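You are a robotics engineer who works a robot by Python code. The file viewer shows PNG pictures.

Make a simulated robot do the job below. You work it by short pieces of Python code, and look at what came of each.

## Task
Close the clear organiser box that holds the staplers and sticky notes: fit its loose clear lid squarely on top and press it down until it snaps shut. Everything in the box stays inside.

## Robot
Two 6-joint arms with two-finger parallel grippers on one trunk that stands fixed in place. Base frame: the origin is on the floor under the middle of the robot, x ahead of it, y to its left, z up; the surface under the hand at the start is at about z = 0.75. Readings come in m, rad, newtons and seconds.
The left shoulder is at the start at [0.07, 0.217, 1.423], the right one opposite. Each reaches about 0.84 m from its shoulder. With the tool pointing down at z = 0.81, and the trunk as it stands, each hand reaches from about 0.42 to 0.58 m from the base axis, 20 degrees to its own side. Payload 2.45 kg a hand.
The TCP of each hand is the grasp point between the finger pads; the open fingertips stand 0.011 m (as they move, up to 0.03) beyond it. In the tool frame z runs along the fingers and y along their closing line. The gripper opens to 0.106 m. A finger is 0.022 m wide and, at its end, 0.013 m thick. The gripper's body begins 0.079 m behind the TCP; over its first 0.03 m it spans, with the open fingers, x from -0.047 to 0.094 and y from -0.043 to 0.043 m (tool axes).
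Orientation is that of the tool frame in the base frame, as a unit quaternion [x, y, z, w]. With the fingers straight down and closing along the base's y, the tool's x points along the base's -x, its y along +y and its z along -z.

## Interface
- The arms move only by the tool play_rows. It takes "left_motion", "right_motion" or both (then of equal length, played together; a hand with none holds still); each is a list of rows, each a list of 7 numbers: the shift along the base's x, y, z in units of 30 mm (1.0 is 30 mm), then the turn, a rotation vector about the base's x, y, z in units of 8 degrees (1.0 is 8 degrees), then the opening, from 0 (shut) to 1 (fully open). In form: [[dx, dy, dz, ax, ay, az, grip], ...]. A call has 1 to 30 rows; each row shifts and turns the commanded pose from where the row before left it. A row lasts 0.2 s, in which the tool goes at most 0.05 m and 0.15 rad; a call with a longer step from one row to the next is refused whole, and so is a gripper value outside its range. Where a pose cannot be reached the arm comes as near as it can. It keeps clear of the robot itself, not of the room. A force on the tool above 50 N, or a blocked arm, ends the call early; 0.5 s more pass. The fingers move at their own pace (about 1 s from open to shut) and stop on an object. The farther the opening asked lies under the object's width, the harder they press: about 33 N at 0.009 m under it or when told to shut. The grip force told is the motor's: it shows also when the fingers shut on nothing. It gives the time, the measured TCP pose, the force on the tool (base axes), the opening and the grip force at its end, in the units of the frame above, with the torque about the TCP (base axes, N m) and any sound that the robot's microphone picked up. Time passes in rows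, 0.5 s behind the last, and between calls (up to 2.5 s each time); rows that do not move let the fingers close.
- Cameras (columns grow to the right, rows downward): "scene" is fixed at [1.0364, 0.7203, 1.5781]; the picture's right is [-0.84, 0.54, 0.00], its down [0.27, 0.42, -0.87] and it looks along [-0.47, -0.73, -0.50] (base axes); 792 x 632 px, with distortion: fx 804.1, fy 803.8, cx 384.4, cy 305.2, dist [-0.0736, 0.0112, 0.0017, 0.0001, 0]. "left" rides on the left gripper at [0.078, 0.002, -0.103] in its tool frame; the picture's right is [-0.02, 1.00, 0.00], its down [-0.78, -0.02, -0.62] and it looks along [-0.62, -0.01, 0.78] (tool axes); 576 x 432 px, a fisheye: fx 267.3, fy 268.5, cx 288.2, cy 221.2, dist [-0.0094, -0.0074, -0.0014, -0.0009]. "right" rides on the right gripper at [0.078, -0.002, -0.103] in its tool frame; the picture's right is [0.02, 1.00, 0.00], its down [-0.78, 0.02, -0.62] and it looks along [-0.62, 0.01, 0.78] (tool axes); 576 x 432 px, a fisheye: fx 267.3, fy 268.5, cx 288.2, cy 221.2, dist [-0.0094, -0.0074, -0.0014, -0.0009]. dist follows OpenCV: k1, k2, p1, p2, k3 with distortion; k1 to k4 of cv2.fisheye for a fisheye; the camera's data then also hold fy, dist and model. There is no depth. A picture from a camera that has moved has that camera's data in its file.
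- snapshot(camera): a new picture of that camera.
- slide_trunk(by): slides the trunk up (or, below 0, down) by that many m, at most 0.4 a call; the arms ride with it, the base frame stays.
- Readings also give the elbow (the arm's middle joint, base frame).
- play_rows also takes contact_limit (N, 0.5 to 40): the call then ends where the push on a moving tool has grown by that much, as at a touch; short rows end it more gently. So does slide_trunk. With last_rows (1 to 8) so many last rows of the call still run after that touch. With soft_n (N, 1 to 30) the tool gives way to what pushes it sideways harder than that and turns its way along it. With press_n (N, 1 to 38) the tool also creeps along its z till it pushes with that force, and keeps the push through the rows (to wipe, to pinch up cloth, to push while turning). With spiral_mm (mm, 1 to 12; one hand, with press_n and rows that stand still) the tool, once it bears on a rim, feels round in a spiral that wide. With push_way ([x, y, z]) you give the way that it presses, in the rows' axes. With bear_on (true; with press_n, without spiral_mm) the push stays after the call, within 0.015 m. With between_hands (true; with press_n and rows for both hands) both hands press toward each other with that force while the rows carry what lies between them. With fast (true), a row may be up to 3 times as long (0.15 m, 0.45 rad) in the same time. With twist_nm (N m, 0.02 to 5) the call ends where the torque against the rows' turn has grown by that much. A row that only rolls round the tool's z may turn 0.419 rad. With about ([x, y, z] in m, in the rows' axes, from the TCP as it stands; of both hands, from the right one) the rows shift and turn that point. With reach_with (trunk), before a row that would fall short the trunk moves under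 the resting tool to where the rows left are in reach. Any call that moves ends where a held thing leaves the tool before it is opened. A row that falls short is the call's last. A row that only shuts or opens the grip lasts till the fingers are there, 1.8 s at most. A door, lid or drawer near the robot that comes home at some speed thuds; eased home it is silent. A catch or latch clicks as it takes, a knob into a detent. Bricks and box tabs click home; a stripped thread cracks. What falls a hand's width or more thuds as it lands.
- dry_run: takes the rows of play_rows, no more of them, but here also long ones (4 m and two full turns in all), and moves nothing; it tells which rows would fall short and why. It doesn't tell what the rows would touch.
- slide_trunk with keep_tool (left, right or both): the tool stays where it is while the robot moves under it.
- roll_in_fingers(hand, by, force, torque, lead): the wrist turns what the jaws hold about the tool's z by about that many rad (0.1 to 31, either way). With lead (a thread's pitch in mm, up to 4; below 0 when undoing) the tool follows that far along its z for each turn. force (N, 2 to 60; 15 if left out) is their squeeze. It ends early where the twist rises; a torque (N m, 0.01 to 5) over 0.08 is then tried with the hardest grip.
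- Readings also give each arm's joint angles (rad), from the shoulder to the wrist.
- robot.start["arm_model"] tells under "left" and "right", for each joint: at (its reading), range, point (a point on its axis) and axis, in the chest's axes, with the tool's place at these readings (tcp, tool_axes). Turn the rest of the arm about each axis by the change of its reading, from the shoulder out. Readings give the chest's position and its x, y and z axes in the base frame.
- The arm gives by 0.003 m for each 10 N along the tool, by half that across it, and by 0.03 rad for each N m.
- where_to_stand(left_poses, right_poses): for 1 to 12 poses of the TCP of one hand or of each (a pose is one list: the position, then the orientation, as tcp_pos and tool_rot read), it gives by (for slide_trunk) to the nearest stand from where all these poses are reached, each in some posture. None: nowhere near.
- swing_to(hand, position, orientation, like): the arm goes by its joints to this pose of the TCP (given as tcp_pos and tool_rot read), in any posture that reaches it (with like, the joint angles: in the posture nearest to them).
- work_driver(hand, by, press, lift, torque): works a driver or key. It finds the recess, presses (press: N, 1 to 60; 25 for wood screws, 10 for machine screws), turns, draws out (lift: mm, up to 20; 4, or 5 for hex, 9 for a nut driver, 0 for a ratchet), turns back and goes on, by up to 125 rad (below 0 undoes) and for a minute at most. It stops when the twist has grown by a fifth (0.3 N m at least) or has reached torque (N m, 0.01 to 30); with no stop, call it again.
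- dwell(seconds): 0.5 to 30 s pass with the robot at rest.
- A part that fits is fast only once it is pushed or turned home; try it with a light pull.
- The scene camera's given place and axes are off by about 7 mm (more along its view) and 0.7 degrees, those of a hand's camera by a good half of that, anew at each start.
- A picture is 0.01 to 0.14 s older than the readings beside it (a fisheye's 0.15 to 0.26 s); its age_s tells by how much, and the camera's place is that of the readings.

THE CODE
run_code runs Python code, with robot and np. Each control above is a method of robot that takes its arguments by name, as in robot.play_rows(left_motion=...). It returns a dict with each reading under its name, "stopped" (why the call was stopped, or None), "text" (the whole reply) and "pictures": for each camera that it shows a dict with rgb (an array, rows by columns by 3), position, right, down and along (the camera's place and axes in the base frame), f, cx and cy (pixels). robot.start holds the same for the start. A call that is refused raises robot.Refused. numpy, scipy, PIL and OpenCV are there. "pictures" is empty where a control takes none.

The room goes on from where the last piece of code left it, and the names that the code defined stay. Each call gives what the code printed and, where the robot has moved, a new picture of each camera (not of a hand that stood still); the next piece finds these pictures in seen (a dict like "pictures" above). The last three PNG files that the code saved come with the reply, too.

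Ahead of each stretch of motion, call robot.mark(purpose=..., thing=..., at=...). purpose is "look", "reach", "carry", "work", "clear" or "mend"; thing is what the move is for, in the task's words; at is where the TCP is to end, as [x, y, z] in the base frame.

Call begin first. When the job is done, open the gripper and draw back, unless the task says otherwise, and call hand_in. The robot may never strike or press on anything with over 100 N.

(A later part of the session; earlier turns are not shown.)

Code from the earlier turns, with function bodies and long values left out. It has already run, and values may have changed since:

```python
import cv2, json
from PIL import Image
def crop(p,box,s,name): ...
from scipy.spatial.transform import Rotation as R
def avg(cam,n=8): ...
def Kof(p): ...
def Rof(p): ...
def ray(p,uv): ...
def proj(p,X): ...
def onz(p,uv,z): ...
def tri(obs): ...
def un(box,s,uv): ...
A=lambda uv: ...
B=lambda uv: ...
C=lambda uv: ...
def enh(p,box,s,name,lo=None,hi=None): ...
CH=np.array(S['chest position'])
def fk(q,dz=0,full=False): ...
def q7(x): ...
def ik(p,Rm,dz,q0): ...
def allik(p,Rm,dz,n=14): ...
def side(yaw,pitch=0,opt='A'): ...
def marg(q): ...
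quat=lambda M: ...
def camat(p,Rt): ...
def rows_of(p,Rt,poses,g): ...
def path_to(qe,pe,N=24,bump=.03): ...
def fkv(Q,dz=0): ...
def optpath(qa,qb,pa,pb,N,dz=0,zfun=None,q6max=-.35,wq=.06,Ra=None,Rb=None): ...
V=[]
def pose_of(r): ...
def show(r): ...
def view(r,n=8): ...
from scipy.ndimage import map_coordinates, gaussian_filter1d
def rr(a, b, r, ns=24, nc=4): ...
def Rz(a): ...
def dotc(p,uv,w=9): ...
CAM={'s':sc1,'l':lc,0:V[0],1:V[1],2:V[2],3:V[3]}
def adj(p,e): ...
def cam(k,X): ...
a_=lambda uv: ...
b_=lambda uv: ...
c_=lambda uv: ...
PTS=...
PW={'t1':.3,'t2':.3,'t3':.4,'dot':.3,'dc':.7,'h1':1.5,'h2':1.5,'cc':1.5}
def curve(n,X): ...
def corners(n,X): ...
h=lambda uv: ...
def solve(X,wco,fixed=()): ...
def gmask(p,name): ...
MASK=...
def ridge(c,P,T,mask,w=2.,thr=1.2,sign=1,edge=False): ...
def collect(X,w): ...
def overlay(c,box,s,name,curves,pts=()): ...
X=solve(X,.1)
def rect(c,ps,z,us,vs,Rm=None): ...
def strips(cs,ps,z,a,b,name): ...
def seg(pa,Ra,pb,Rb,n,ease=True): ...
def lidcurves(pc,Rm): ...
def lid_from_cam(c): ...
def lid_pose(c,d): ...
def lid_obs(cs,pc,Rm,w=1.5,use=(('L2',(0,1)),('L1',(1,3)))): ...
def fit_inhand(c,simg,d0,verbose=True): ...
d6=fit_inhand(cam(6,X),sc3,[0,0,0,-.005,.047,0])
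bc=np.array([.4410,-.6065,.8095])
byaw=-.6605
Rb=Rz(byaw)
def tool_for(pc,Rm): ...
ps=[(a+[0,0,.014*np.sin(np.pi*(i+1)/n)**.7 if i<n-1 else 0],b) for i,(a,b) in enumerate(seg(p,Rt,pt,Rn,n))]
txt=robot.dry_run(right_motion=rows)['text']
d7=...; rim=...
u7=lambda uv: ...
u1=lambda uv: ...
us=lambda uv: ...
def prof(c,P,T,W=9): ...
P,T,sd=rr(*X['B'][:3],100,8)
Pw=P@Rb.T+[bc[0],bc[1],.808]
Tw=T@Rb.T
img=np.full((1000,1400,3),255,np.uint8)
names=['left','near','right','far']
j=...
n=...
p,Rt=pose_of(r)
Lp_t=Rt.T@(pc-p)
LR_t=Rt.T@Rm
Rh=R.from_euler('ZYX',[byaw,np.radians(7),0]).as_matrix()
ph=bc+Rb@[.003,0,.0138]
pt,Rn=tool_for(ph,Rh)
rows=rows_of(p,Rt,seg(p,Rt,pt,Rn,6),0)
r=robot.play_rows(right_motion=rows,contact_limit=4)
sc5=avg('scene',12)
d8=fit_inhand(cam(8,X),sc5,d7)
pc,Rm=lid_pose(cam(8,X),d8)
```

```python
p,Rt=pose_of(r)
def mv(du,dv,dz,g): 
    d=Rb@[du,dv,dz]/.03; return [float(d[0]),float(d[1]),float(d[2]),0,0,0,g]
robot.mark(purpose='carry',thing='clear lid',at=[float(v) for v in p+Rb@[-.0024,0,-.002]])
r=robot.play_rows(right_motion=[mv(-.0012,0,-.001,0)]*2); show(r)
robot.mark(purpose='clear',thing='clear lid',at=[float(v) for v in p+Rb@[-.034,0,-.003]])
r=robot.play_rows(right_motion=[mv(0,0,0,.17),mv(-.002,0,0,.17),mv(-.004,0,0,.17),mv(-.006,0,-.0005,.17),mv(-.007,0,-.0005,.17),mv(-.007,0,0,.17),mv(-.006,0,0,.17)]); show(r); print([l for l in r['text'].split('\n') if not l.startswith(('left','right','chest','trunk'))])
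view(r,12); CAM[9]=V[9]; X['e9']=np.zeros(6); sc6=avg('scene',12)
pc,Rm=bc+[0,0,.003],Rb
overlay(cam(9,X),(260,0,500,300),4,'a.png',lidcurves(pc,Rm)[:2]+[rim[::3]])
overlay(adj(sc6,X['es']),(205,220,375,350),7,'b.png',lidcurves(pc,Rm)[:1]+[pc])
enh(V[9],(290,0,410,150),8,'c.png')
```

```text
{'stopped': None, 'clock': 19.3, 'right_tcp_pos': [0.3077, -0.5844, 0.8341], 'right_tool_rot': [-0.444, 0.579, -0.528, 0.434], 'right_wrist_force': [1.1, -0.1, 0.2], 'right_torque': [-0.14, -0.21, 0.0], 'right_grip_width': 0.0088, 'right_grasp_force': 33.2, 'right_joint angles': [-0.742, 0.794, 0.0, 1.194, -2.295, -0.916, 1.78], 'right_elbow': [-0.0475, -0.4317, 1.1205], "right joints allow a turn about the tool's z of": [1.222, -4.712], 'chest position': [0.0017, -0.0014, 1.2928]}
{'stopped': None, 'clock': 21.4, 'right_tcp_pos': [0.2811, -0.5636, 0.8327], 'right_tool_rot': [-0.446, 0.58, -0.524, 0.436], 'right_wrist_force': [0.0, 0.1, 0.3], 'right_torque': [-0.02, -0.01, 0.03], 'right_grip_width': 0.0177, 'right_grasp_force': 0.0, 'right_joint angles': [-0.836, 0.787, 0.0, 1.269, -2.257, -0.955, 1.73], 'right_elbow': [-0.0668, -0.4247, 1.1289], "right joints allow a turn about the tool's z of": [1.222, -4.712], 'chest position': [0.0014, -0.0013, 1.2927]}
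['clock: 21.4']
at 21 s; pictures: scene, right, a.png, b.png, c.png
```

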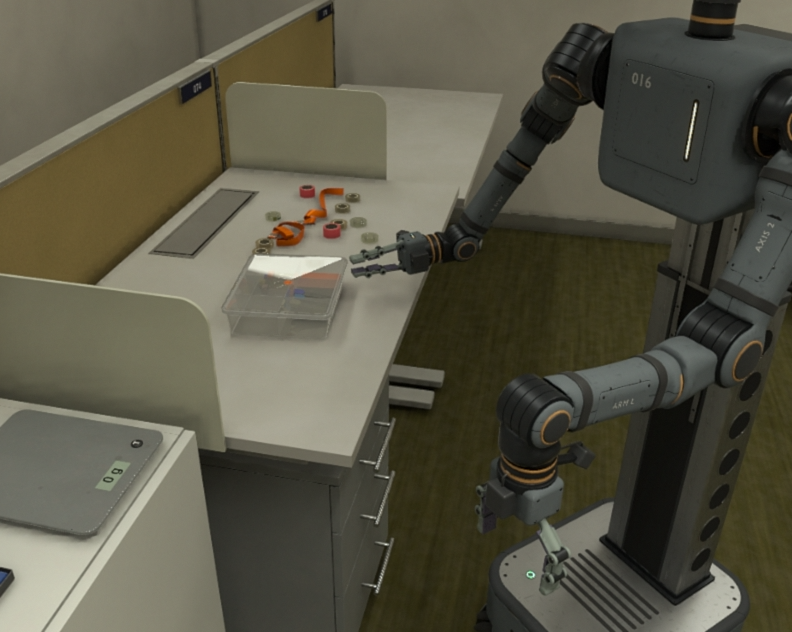

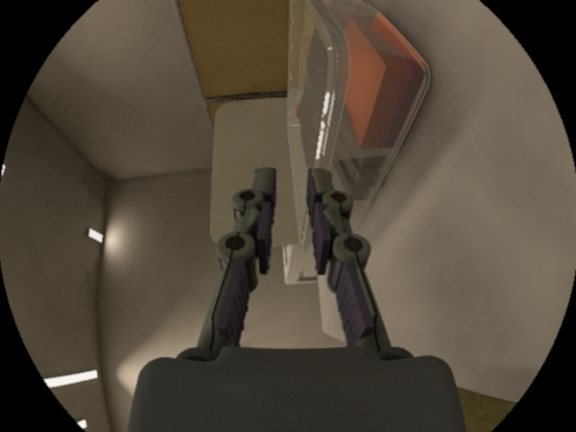

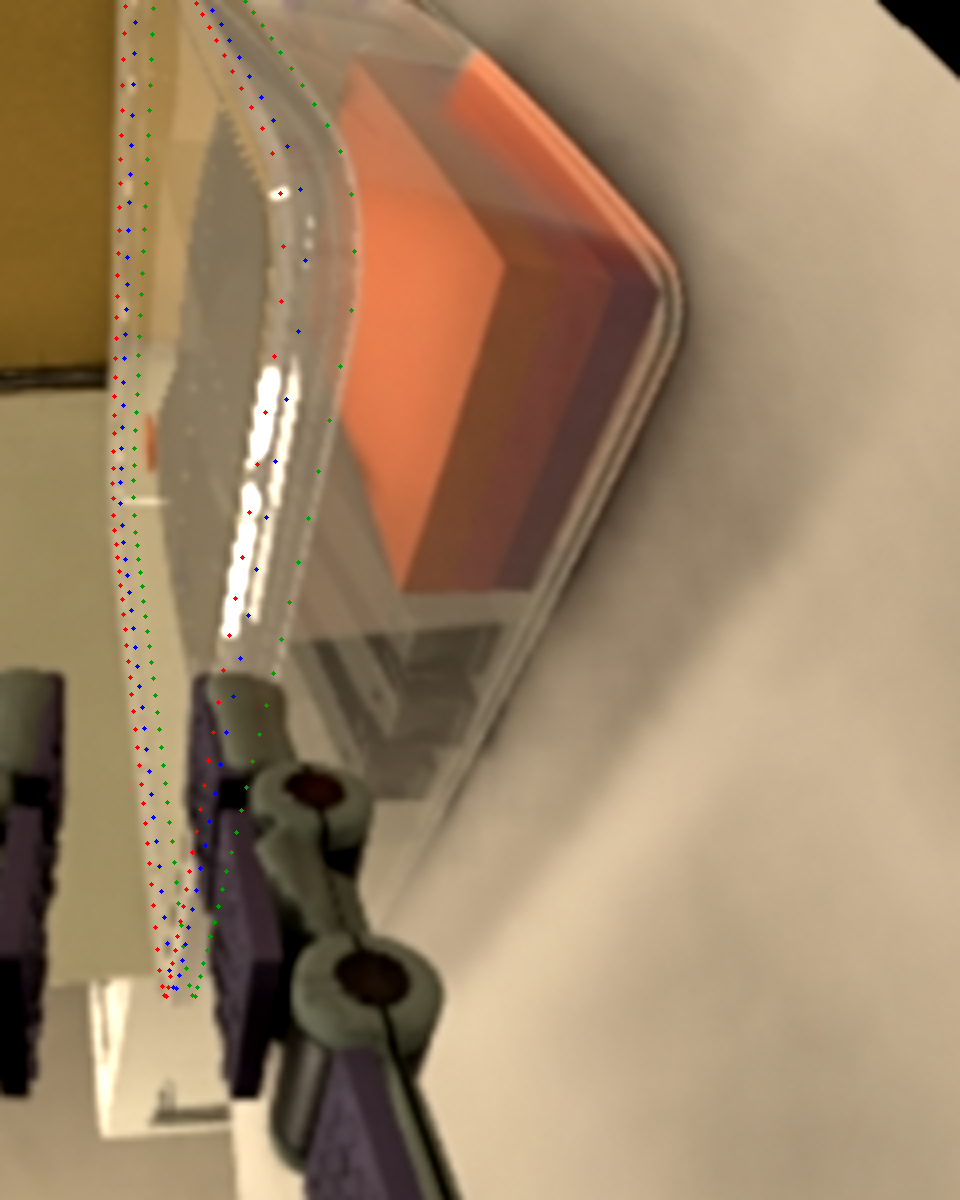

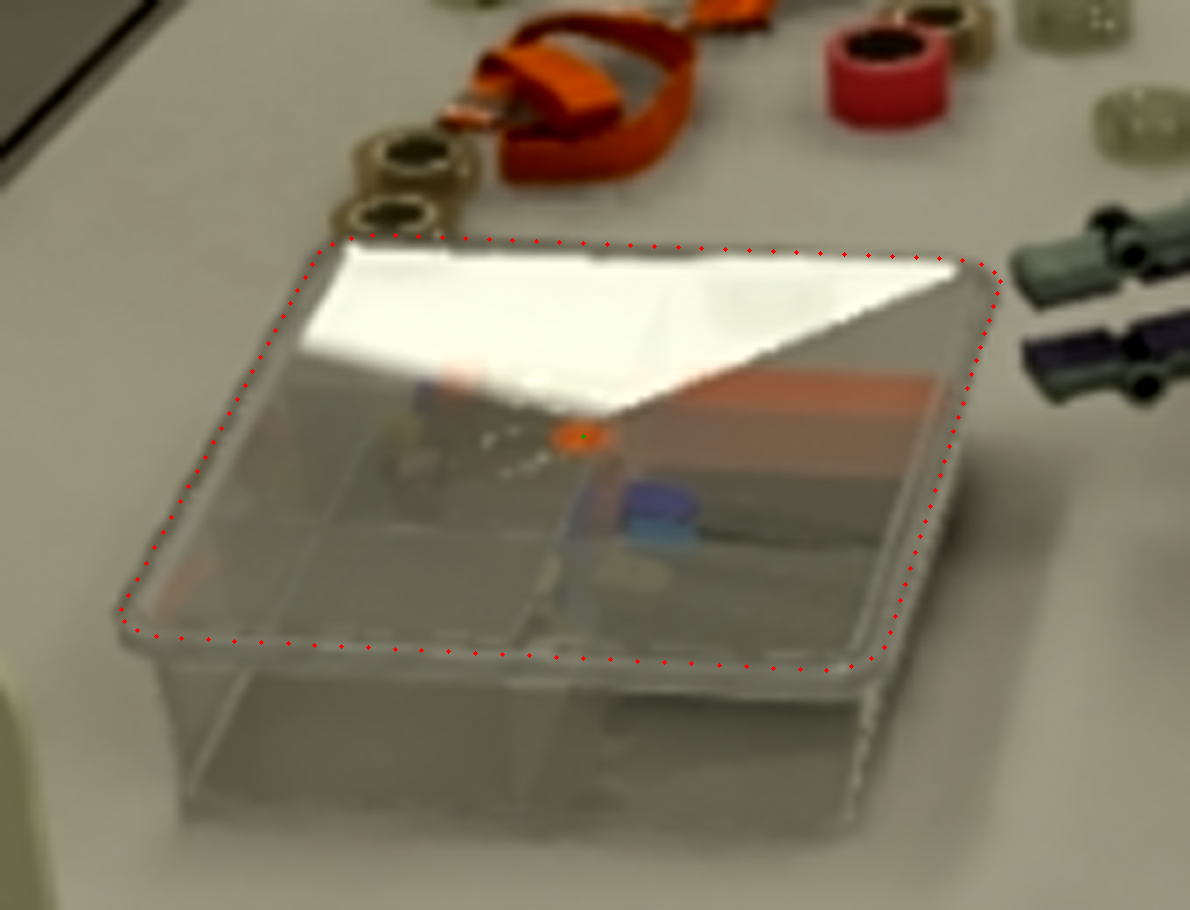

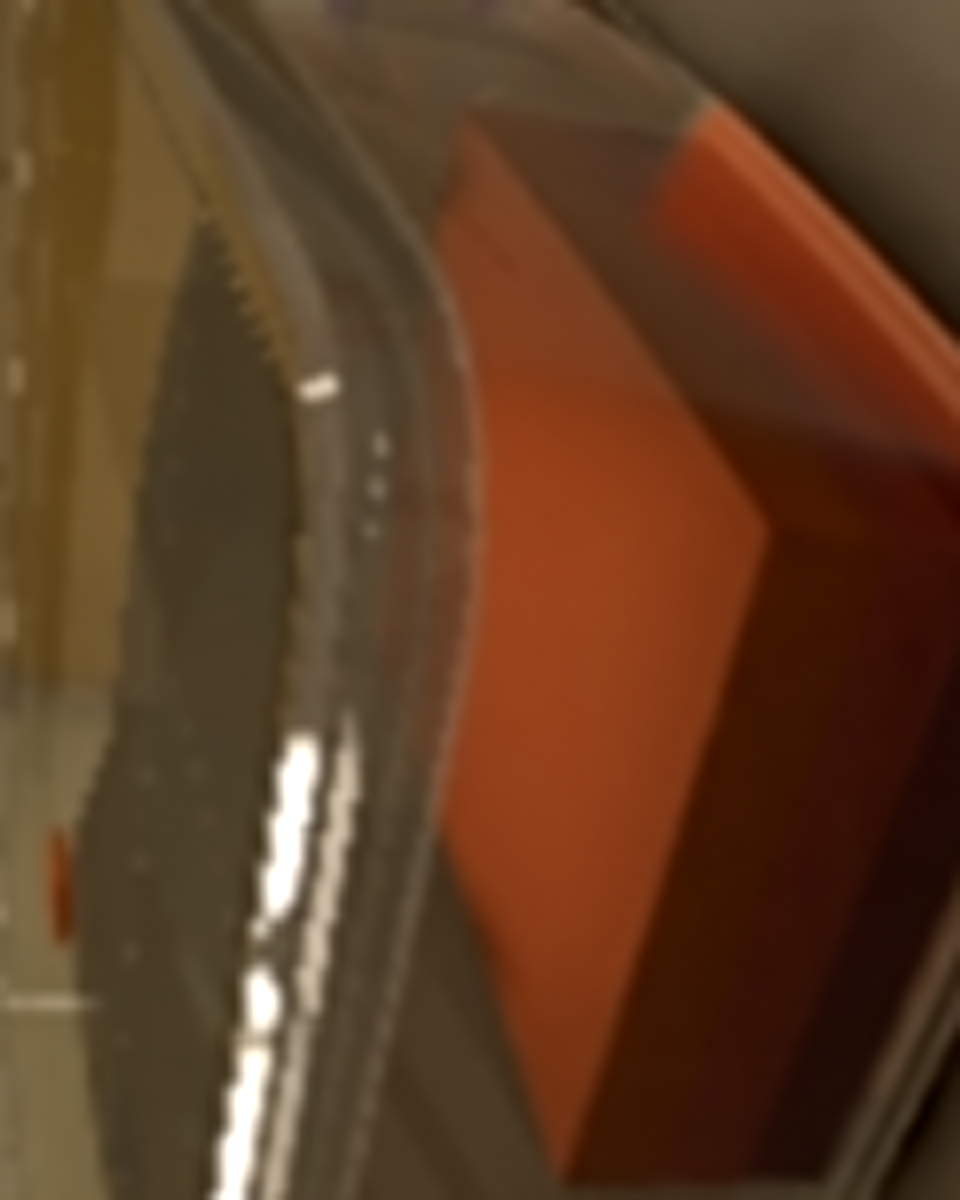

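```python
p,Rt=pose_of(r); qn=np.array(r['right_joint angles']); DZ=r['chest position'][2]-CH[2]
z0=Rt[:,2]; ax=np.cross(z0,[0,0,-1.]); Rmin=R.from_rotvec(ax/np.linalg.norm(ax)*np.arccos(-z0[2])).as_matrix()@Rt
ptop=np.array([bc[0],bc[1],.8135+.03+.014])
for roll in(-45,-20,0):
    Rd=Rz(np.radians(roll))@Rmin
    qe,e=ik(ptop,Rd,DZ,[.3,.8,0,.8,.8,-1.4,0.5]); print(roll,qe,e)
    ps,Q=optpath(qn,qe,p,ptop,18,dz=DZ,zfun=lambda f:p[2]+(ptop[2]-p[2])*f+.04*np.sin(np.pi*f**.7),q6max=-.3,wq=.05)
    rows=rows_of(p,Rt,ps,0); A_=np.array(rows)
    print(np.linalg.norm(A_[:,3:6],axis=1).sum()*8,np.linalg.norm(A_[:,3:6],axis=1).max()*np.radians(8),np.linalg.norm(A_[:,:3],axis=1).sum()*.03,robot.dry_run(right_motion=rows+[[0,0,-1,0,0,0,0]])['text'])
    if roll==-20:
        keep=(ps,rows)
        for (a,b),q in zip(ps,Q): print(np.round((a+b@[0,.014,.03]-bc)@Rb,3),np.round(b[:,2],2),np.round(q,2),round((a+b@[.11,0,-.09])[2],3))
```

```text
-45 [ 0.362   0.8593  0.      0.9278  0.7905 -1.488  -0.9985] 5.657032558131035e-14
101.56355082367475 0.11289600827618514 0.18965506300025492 every row is in reach
-20 [ 0.362   0.8593  0.      0.9277  0.7905 -1.488  -1.435 ] 1.6144748457266038e-09
97.00853464625199 0.11094695421246724 0.1932699384221637 every row is in reach
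[-0.114 -0.044  0.017] [ 0.96 -0.27 -0.12] [-0.91  0.87  1.41 -2.03 -0.88  1.56] 0.852
[-0.101 -0.037  0.026] [ 0.93 -0.32 -0.17] [-0.96  0.96  1.53 -1.78 -0.84  1.39] 0.869
[-0.088 -0.03   0.033] [ 0.9  -0.37 -0.22] [-1.    1.05  1.62 -1.52 -0.83  1.22] 0.883
[-0.076 -0.023  0.038] [ 0.87 -0.41 -0.28] [-1.02  1.15  1.7  -1.27 -0.84  1.07] 0.896
[-0.065 -0.017  0.041] [ 0.83 -0.45 -0.34] [-1.02  1.24  1.76 -1.03 -0.85  0.93] 0.908
[-0.055 -0.011  0.042] [ 0.78 -0.49 -0.4 ] [-1.    1.31  1.8  -0.81 -0.86  0.8 ] 0.918
[-0.046 -0.006  0.042] [ 0.72 -0.52 -0.46] [-0.95  1.36  1.82 -0.6  -0.86  0.66] 0.928
[-0.038 -0.001  0.041] [ 0.66 -0.54 -0.53] [-0.89  1.38  1.83 -0.39 -0.84  0.49] 0.937
[-0.032  0.002  0.04 ] [ 0.6  -0.54 -0.6 ] [-0.81  1.38  1.83 -0.17 -0.82  0.3 ] 0.946
[-0.027  0.004  0.038] [ 0.53 -0.52 -0.67] [-0.72  1.36  1.81  0.05 -0.81  0.08] 0.953
[-0.023  0.005  0.036] [ 0.47 -0.49 -0.73] [-0.61  1.31  1.77  0.27 -0.82 -0.15] 0.958
[-0.02   0.006  0.034] [ 0.4  -0.45 -0.8 ] [-0.5   1.26  1.71  0.47 -0.87 -0.4 ] 0.962
[-0.018  0.006  0.031] [ 0.34 -0.4  -0.85] [-0.38  1.19  1.64  0.63 -0.95 -0.62] 0.964
[-0.016  0.005  0.028] [ 0.27 -0.33 -0.9 ] [-0.25  1.12  1.55  0.74 -1.05 -0.82] 0.964
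[-0.015  0.004  0.025] [ 0.2  -0.26 -0.95] [-0.11  1.05  1.44  0.82 -1.17 -1.  ] 0.962
[-0.015  0.003  0.022] [ 0.13 -0.17 -0.98] [ 0.03  0.98  1.3   0.85 -1.28 -1.15] 0.959
[-0.014  0.001  0.02 ] [ 0.07 -0.09 -0.99] [ 0.19  0.92  1.13  0.84 -1.4  -1.29] 0.954
[-0.014 -0.001  0.018] [-0.  0. -1.] [ 0.36  0.86  0.93  0.79 -1.49 -1.43] 0.948
0 [ 0.3621  0.8593  0.      0.9275  0.7904 -1.488  -1.7841] 1.5278199390692689e-12
97.1822565404558 0.11263232867316811 0.1970331630792004 every row is in reach
at 21 s; pictures: scene
```

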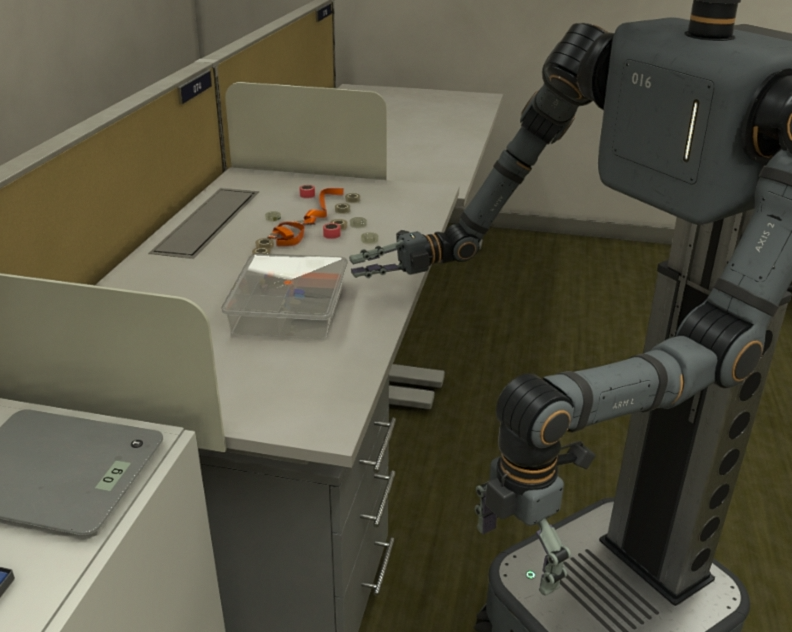

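```python
ps,rows=keep
ex=np.zeros((18,3)); ex[:7,0]=[-.009,-.011,-.009,-.006,-.004,-.002,-.001]; ex[:7,2]=[.005,.010,.010,.008,.005,.003,.001]
ps2=[(a+Rb@e,b) for (a,b),e in zip(ps,ex)]
rows=rows_of(p,Rt,ps2,0); txt=robot.dry_run(right_motion=rows)['text']; print(txt)
if txt.startswith('every'):
    robot.mark(purpose='reach',thing='clear lid',at=[float(v) for v in ptop])
    r=robot.play_rows(right_motion=rows); show(r)
    view(r,12); CAM[10]=V[10]; X['e10']=np.zeros(6); sc7=avg('scene',12)
    overlay(cam(10,X),(0,0,576,432),2,'a.png',lidcurves(pc,Rm)[:2])
```

```text
every row is in reach
{'stopped': None, 'clock': 25.5, 'right_tcp_pos': [0.442, -0.6055, 0.8572], 'right_tool_rot': [-0.463, 0.886, 0.002, -0.002], 'right_wrist_force': [0.6, 0.6, -0.7], 'right_torque': [-0.03, 0.03, 0.0], 'right_grip_width': 0.0, 'right_grasp_force': 27.3, 'right_joint angles': [0.346, 0.867, 0.0, 0.949, 0.805, -1.492, -1.424], 'right_elbow': [0.1634, -0.4456, 1.1195], "right joints allow a turn about the tool's z of": [4.363, -1.571], 'chest position': [0.0028, -0.0027, 1.2929]}
at 26 s; pictures: scene, right, a.png
```

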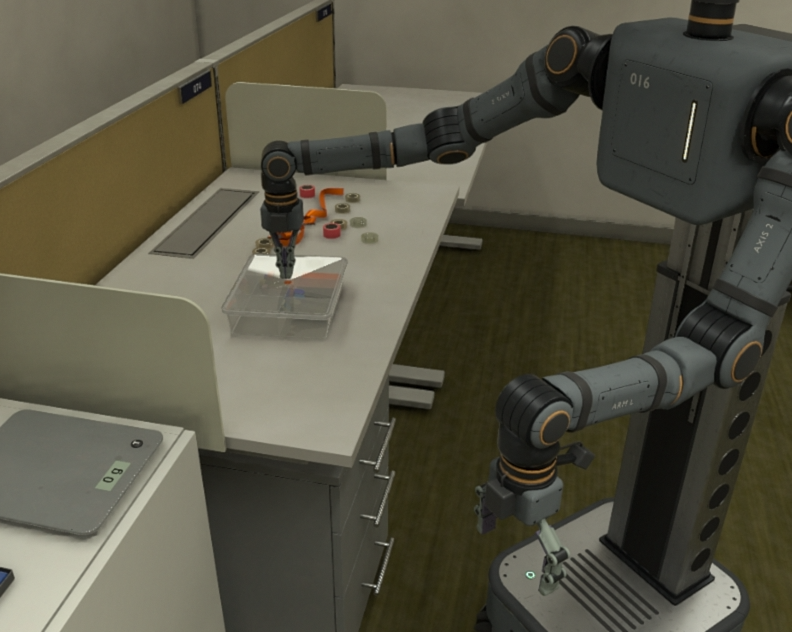

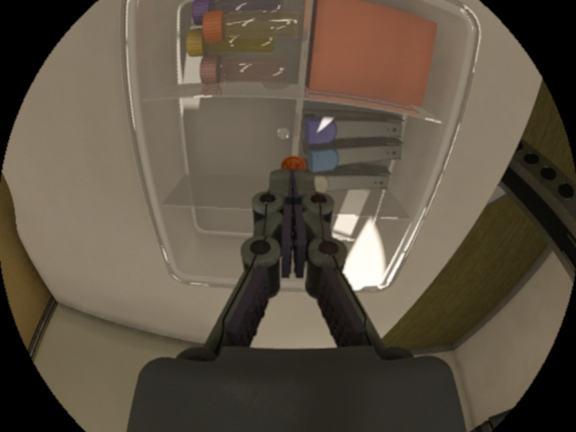

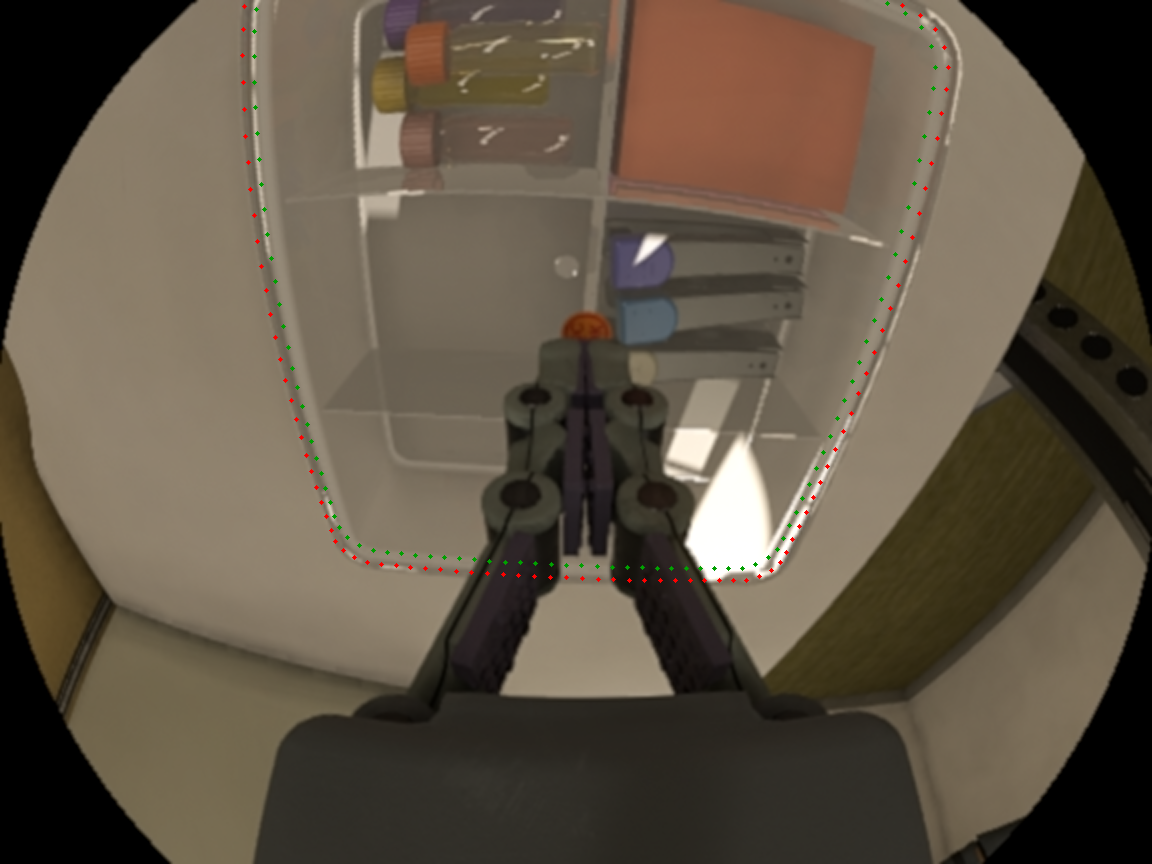

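```python
def extra(r): print([l for l in r['text'].split('\n') if not l.startswith(('left','right_','right joints','chest','trunk'))])
robot.mark(purpose='work',thing='clear lid',at=[.441,-.6065,.841])
r=robot.play_rows(right_motion=[[0,0,-.16,0,0,0,0]]*2+[[0,0,-.08,0,0,0,0]]*4,contact_limit=4); show(r); extra(r)
r=robot.play_rows(right_motion=[[0,0,0,0,0,0,0]]*8,press_n=34); show(r); extra(r)
view(r,12); CAM[11]=V[11]; X['e11']=np.zeros(6); sc8=avg('scene',12)
Image.fromarray(np.vstack([enh(s,(210,280,360,345),8,None,70,190) for s in(sc7,sc8)])).save('a.png')
```

```text
{'stopped': "stopped in row 6 (right hand): the force on the tool changed by as much as was asked; the commanded pose now lies on the row's line, as far along as the tool got", 'clock': 27.4, 'right_tcp_pos': [0.4409, -0.6073, 0.8429], 'right_tool_rot': [-0.463, 0.887, 0.001, -0.002], 'right_wrist_force': [-1.9, 0.8, 1.6], 'right_torque': [0.05, 0.02, -0.01], 'right_grip_width': 0.0, 'right_grasp_force': 27.2, 'right_joint angles': [0.375, 0.836, 0.0, 0.881, 0.766, -1.457, -1.456], 'right_elbow': [0.1729, -0.4366, 1.1206], "right joints allow a turn about the tool's z of": [4.363, -1.396], 'chest position': [0.0039, -0.0008, 1.2928]}
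['clock: 27.4', "stopped in row 6 (right hand): the force on the tool changed by as much as was asked; the commanded pose now lies on the row's line, as far along as the tool got"]
{'stopped': None, 'clock': 29.2, 'right_tcp_pos': [0.4417, -0.6085, 0.8405], 'right_tool_rot': [-0.463, 0.887, -0.005, -0.002], 'right_wrist_force': [-5.5, 2.4, 33.4], 'right_mean force': [-3.36, 0.56, 23.39], 'right_torque': [0.14, 0.1, 0.0], 'right_grip_width': 0.0, 'right_grasp_force': 27.0, 'right_joint angles': [0.408, 0.817, 0.0, 0.827, 0.735, -1.436, -1.482], 'right_elbow': [0.1781, -0.4356, 1.1177], "right joints allow a turn about the tool's z of": [4.363, -1.396], 'chest position': [-0.0024, 0.0038, 1.2933]}
['clock: 29.2', 'heard: snap']
at 29 s; pictures: scene, right, left, a.png
```

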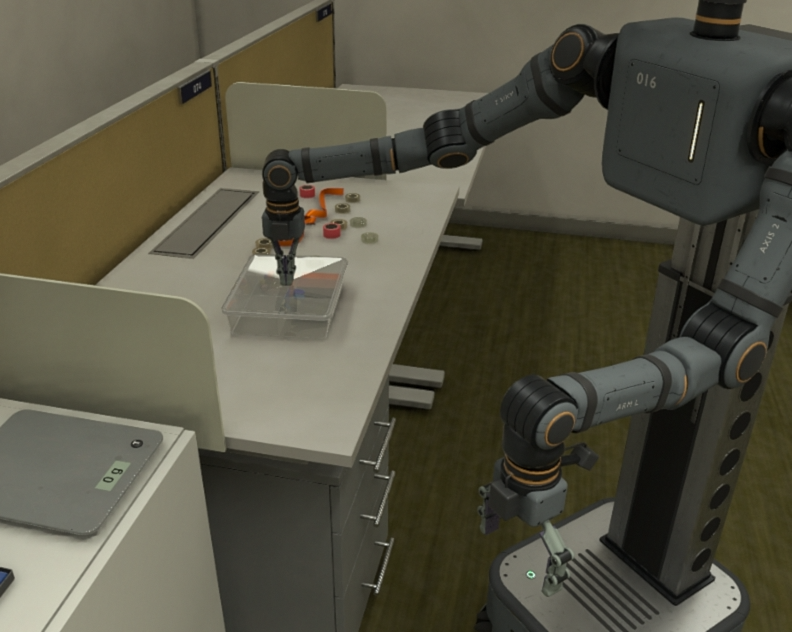

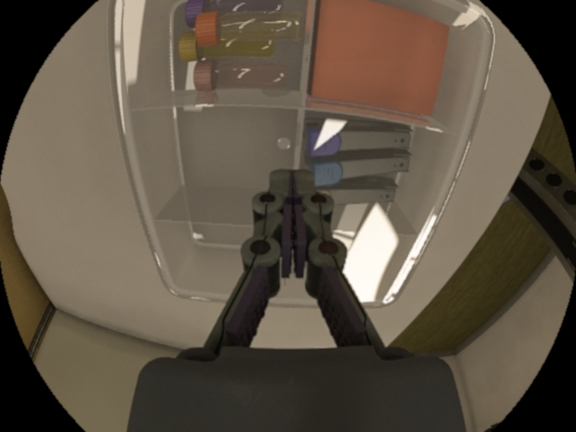

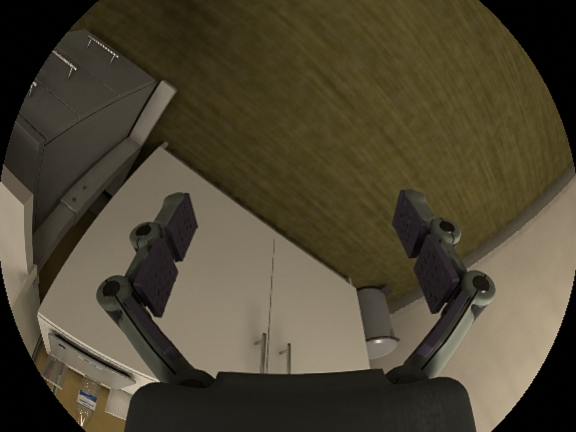

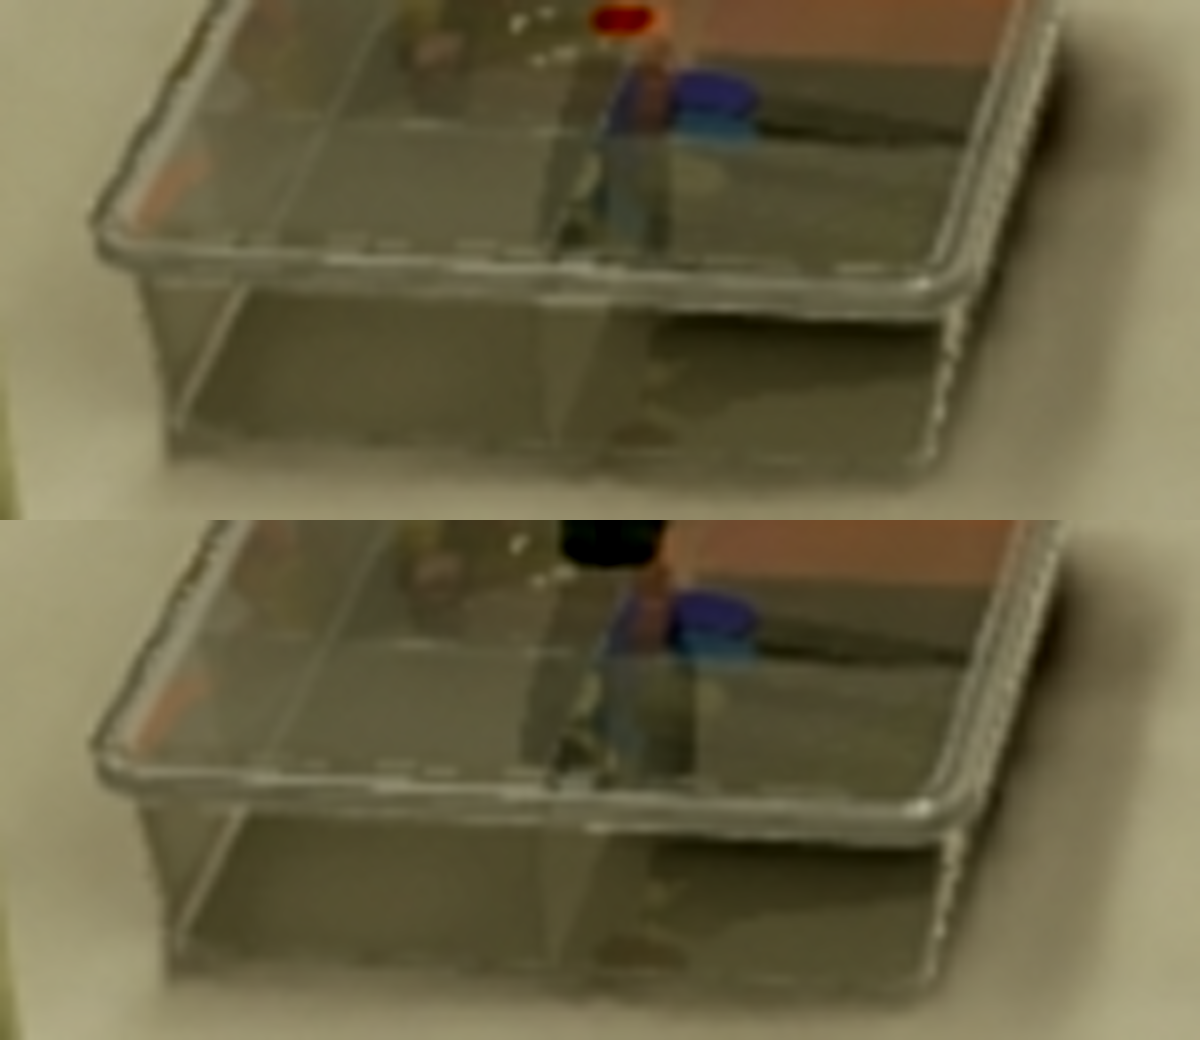

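```python
p,Rt=pose_of(r)
rows=[mv(0,0,.010,0),mv(0,0,.016,0),mv(-.006,.002,.022,.2),mv(-.014,.004,.024,.45),mv(-.02,.006,.022,.7),mv(-.022,.006,.018,.9),mv(-.016,.005,.012,1),mv(-.008,.002,.006,1)]
txt=robot.dry_run(right_motion=rows)['text']; print(txt)
if txt.startswith('every'):
    robot.mark(purpose='clear',thing='clear lid',at=[float(v) for v in p+np.array(rows)[:,:3].sum(0)*.03])
    r=robot.play_rows(right_motion=rows); show(r); extra(r)
    view(r,12); CAM[12]=V[12]; X['e12']=np.zeros(6); sc9=avg('scene',16)
    # height of the lid's top edge over the rim, side by side, before and after the press
    P,T,sd=rr(*X['L2'][:3],40,4)
    for nm,s in(('before',sc7),('after',sc9)):
        cs=adj(s,X['es']); out=[]
        for k,cv,kw in((0,'L2',{}),(1,'L1',{}),(2,'L2',dict(sign=-1)),(3,'L2',dict(sign=-1))):
            P,T,sd=rr(*X[cv][:3],40,4); Pw=P[sd==k]@Rb.T+bc+[0,0,.0025]; ii,U,Nn=ridge(cs,Pw,T[sd==k]@Rb.T,MASK['s'],1.8,thr=.8,**kw)
            e=((U-proj(cs,Pw[ii]))*Nn).sum(1)/((proj(cs,Pw[ii]+[0,0,.001])-proj(cs,Pw[ii]))*Nn).sum(1)
            out.append((names[k],round(float(np.median(e[ii<20])),1),round(float(np.median(e[ii>=20])),1)))
        print(nm,out)
    overlay(cam(12,X),(60,0,420,340),3,'a.png',lidcurves(bc+[0,0,.002],Rb)[:1])
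    Image.fromarray(np.vstack([enh(s,(210,245,360,345),6,None,70,190) for s in(sc6,sc9)])).save('b.png')
```

```text
right hand would fall short: row 7, 8 (row 7: the arm can't take that pose from this posture; short by 0.005 m and 0.0 rad; the last pose is in reach with the trunk moved by 0.05 m; with reach_with the robot looks for a place from which the rows are in reach)
at 29 s; pictures: scene
```

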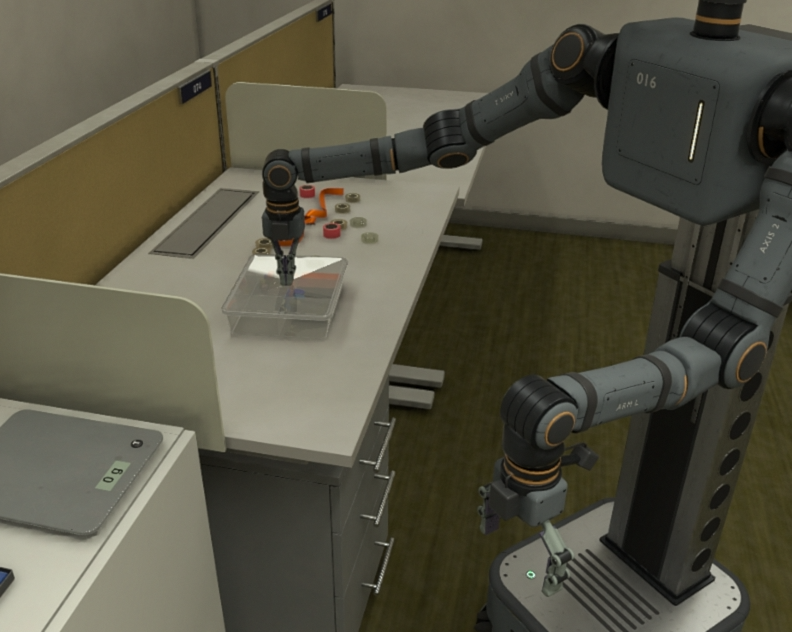

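```python
rows=[mv(0,0,.010,0),mv(0,0,.016,0),mv(-.003,.001,.022,.25),mv(-.007,.002,.024,.5),mv(-.009,.003,.020,.75),mv(-.008,.002,.012,1),mv(-.004,.001,.005,1)]
txt=robot.dry_run(right_motion=rows)['text']; print(txt)
if txt.startswith('every'):
    robot.mark(purpose='clear',thing='clear lid',at=[float(v) for v in p+np.array(rows)[:,:3].sum(0)*.03])
    r=robot.play_rows(right_motion=rows); show(r); extra(r)
    view(r,12); CAM[12]=V[12]; X['e12']=np.zeros(6); sc9=avg('scene',16)
    for nm,s in(('before',sc7),('pressed',sc8),('after',sc9)):
        cs=adj(s,X['es']); out=[]
        for k,cv,kw in((0,'L2',{}),(1,'L1',{}),(2,'L2',dict(sign=-1)),(3,'L2',dict(sign=-1))):
            P,T,sd=rr(*X[cv][:3],40,4); Pw=P[sd==k]@Rb.T+bc+[0,0,.0025]; ii,U,Nn=ridge(cs,Pw,T[sd==k]@Rb.T,MASK['s'],1.8,thr=.8,**kw)
            if len(ii)<4: continue
            e=((U-proj(cs,Pw[ii]))*Nn).sum(1)/((proj(cs,Pw[ii]+[0,0,.001])-proj(cs,Pw[ii]))*Nn).sum(1)
            out.append((names[k],round(float(np.median(e[ii<20])),1),round(float(np.median(e[ii>=20])),1)))
        print(nm,out)
    overlay(cam(12,X),(60,0,420,340),3,'a.png',lidcurves(bc+[0,0,.002],Rb)[:1])
    Image.fromarray(np.vstack([enh(s,(210,245,360,345),6,None,70,190) for s in(sc6,sc9)])).save('b.png')
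```

```text
every row is in reach
{'stopped': None, 'clock': 32.0, 'right_tcp_pos': [0.4228, -0.5814, 0.9312], 'right_tool_rot': [-0.462, 0.887, 0.002, -0.004], 'right_wrist_force': [-0.1, 0.3, -0.9], 'right_torque': [0.0, 0.01, -0.02], 'right_grip_width': 0.106, 'right_grasp_force': 0.1, 'right_joint angles': [0.099, 1.117, 0.0, 1.326, 1.103, -1.566, -1.18], 'right_elbow': [0.1104, -0.4825, 1.1656], "right joints allow a turn about the tool's z of": [4.189, -1.745], 'chest position': [0.0044, -0.0026, 1.2934]}
['clock: 32.0']
before [('left', 0.8, -0.4), ('near', 2.0, 2.1), ('right', 1.2, -1.0), ('far', -0.0, -0.0)]
pressed [('left', -0.4, -1.1), ('near', 0.7, 0.7), ('right', -0.0, -2.0), ('far', -1.4, -1.2)]
after [('left', -0.2, -0.9), ('near', 0.7, 1.4), ('right', -0.0, -2.2), ('far', -0.9, -0.8)]
at 32 s; pictures: scene, right, left, a.png, b.png
```

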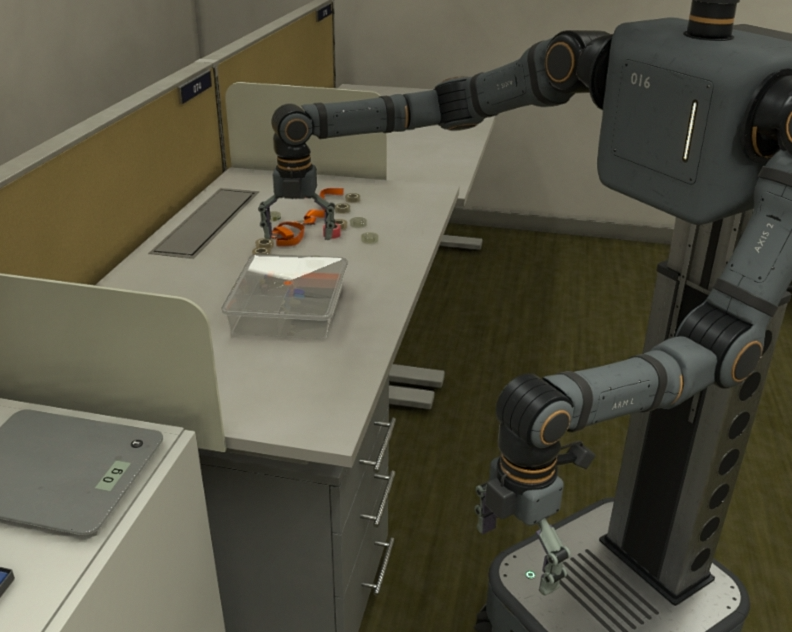

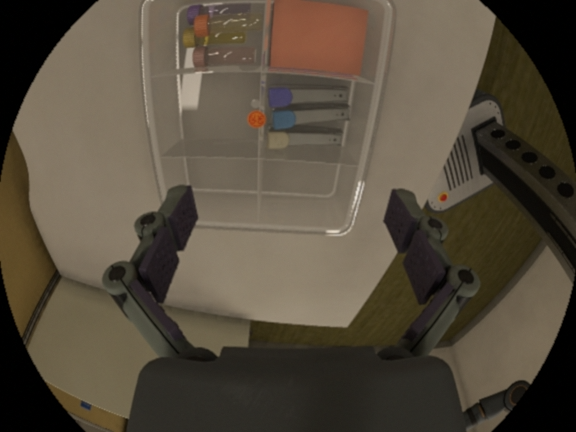

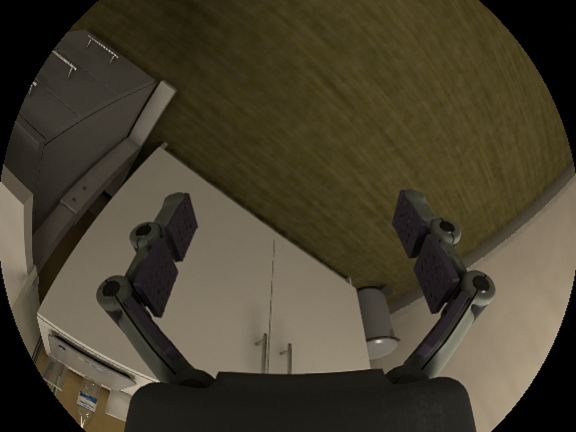

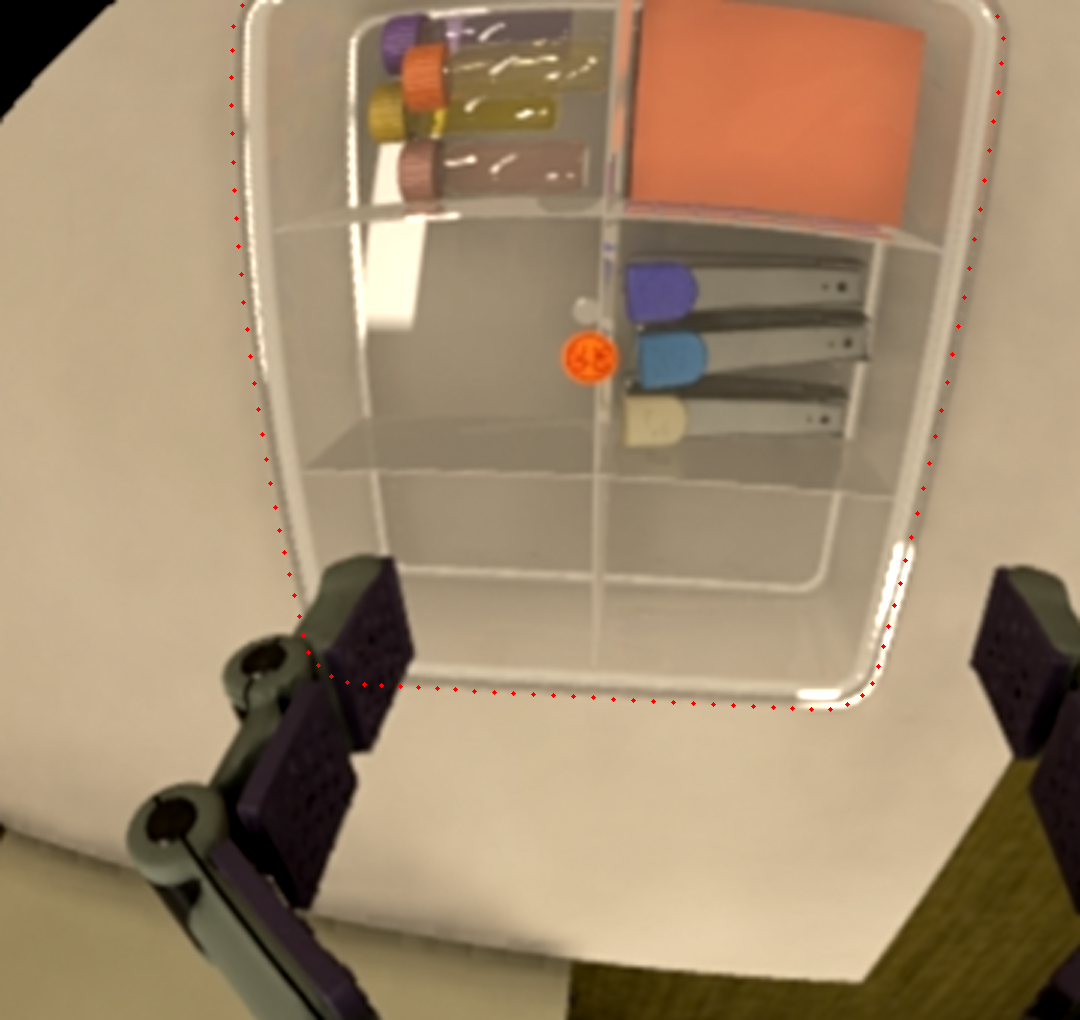

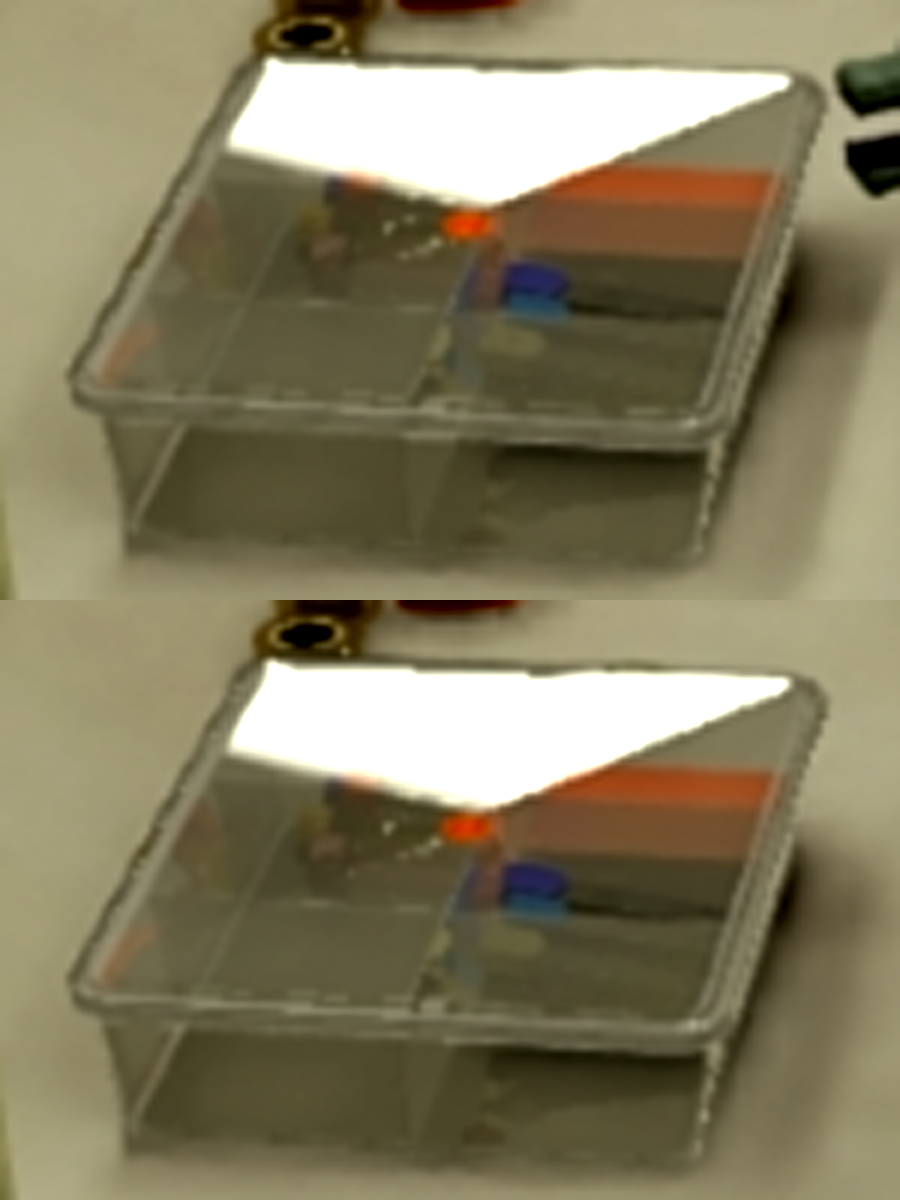

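Request:
hand_in()

```text
Handed in.
```

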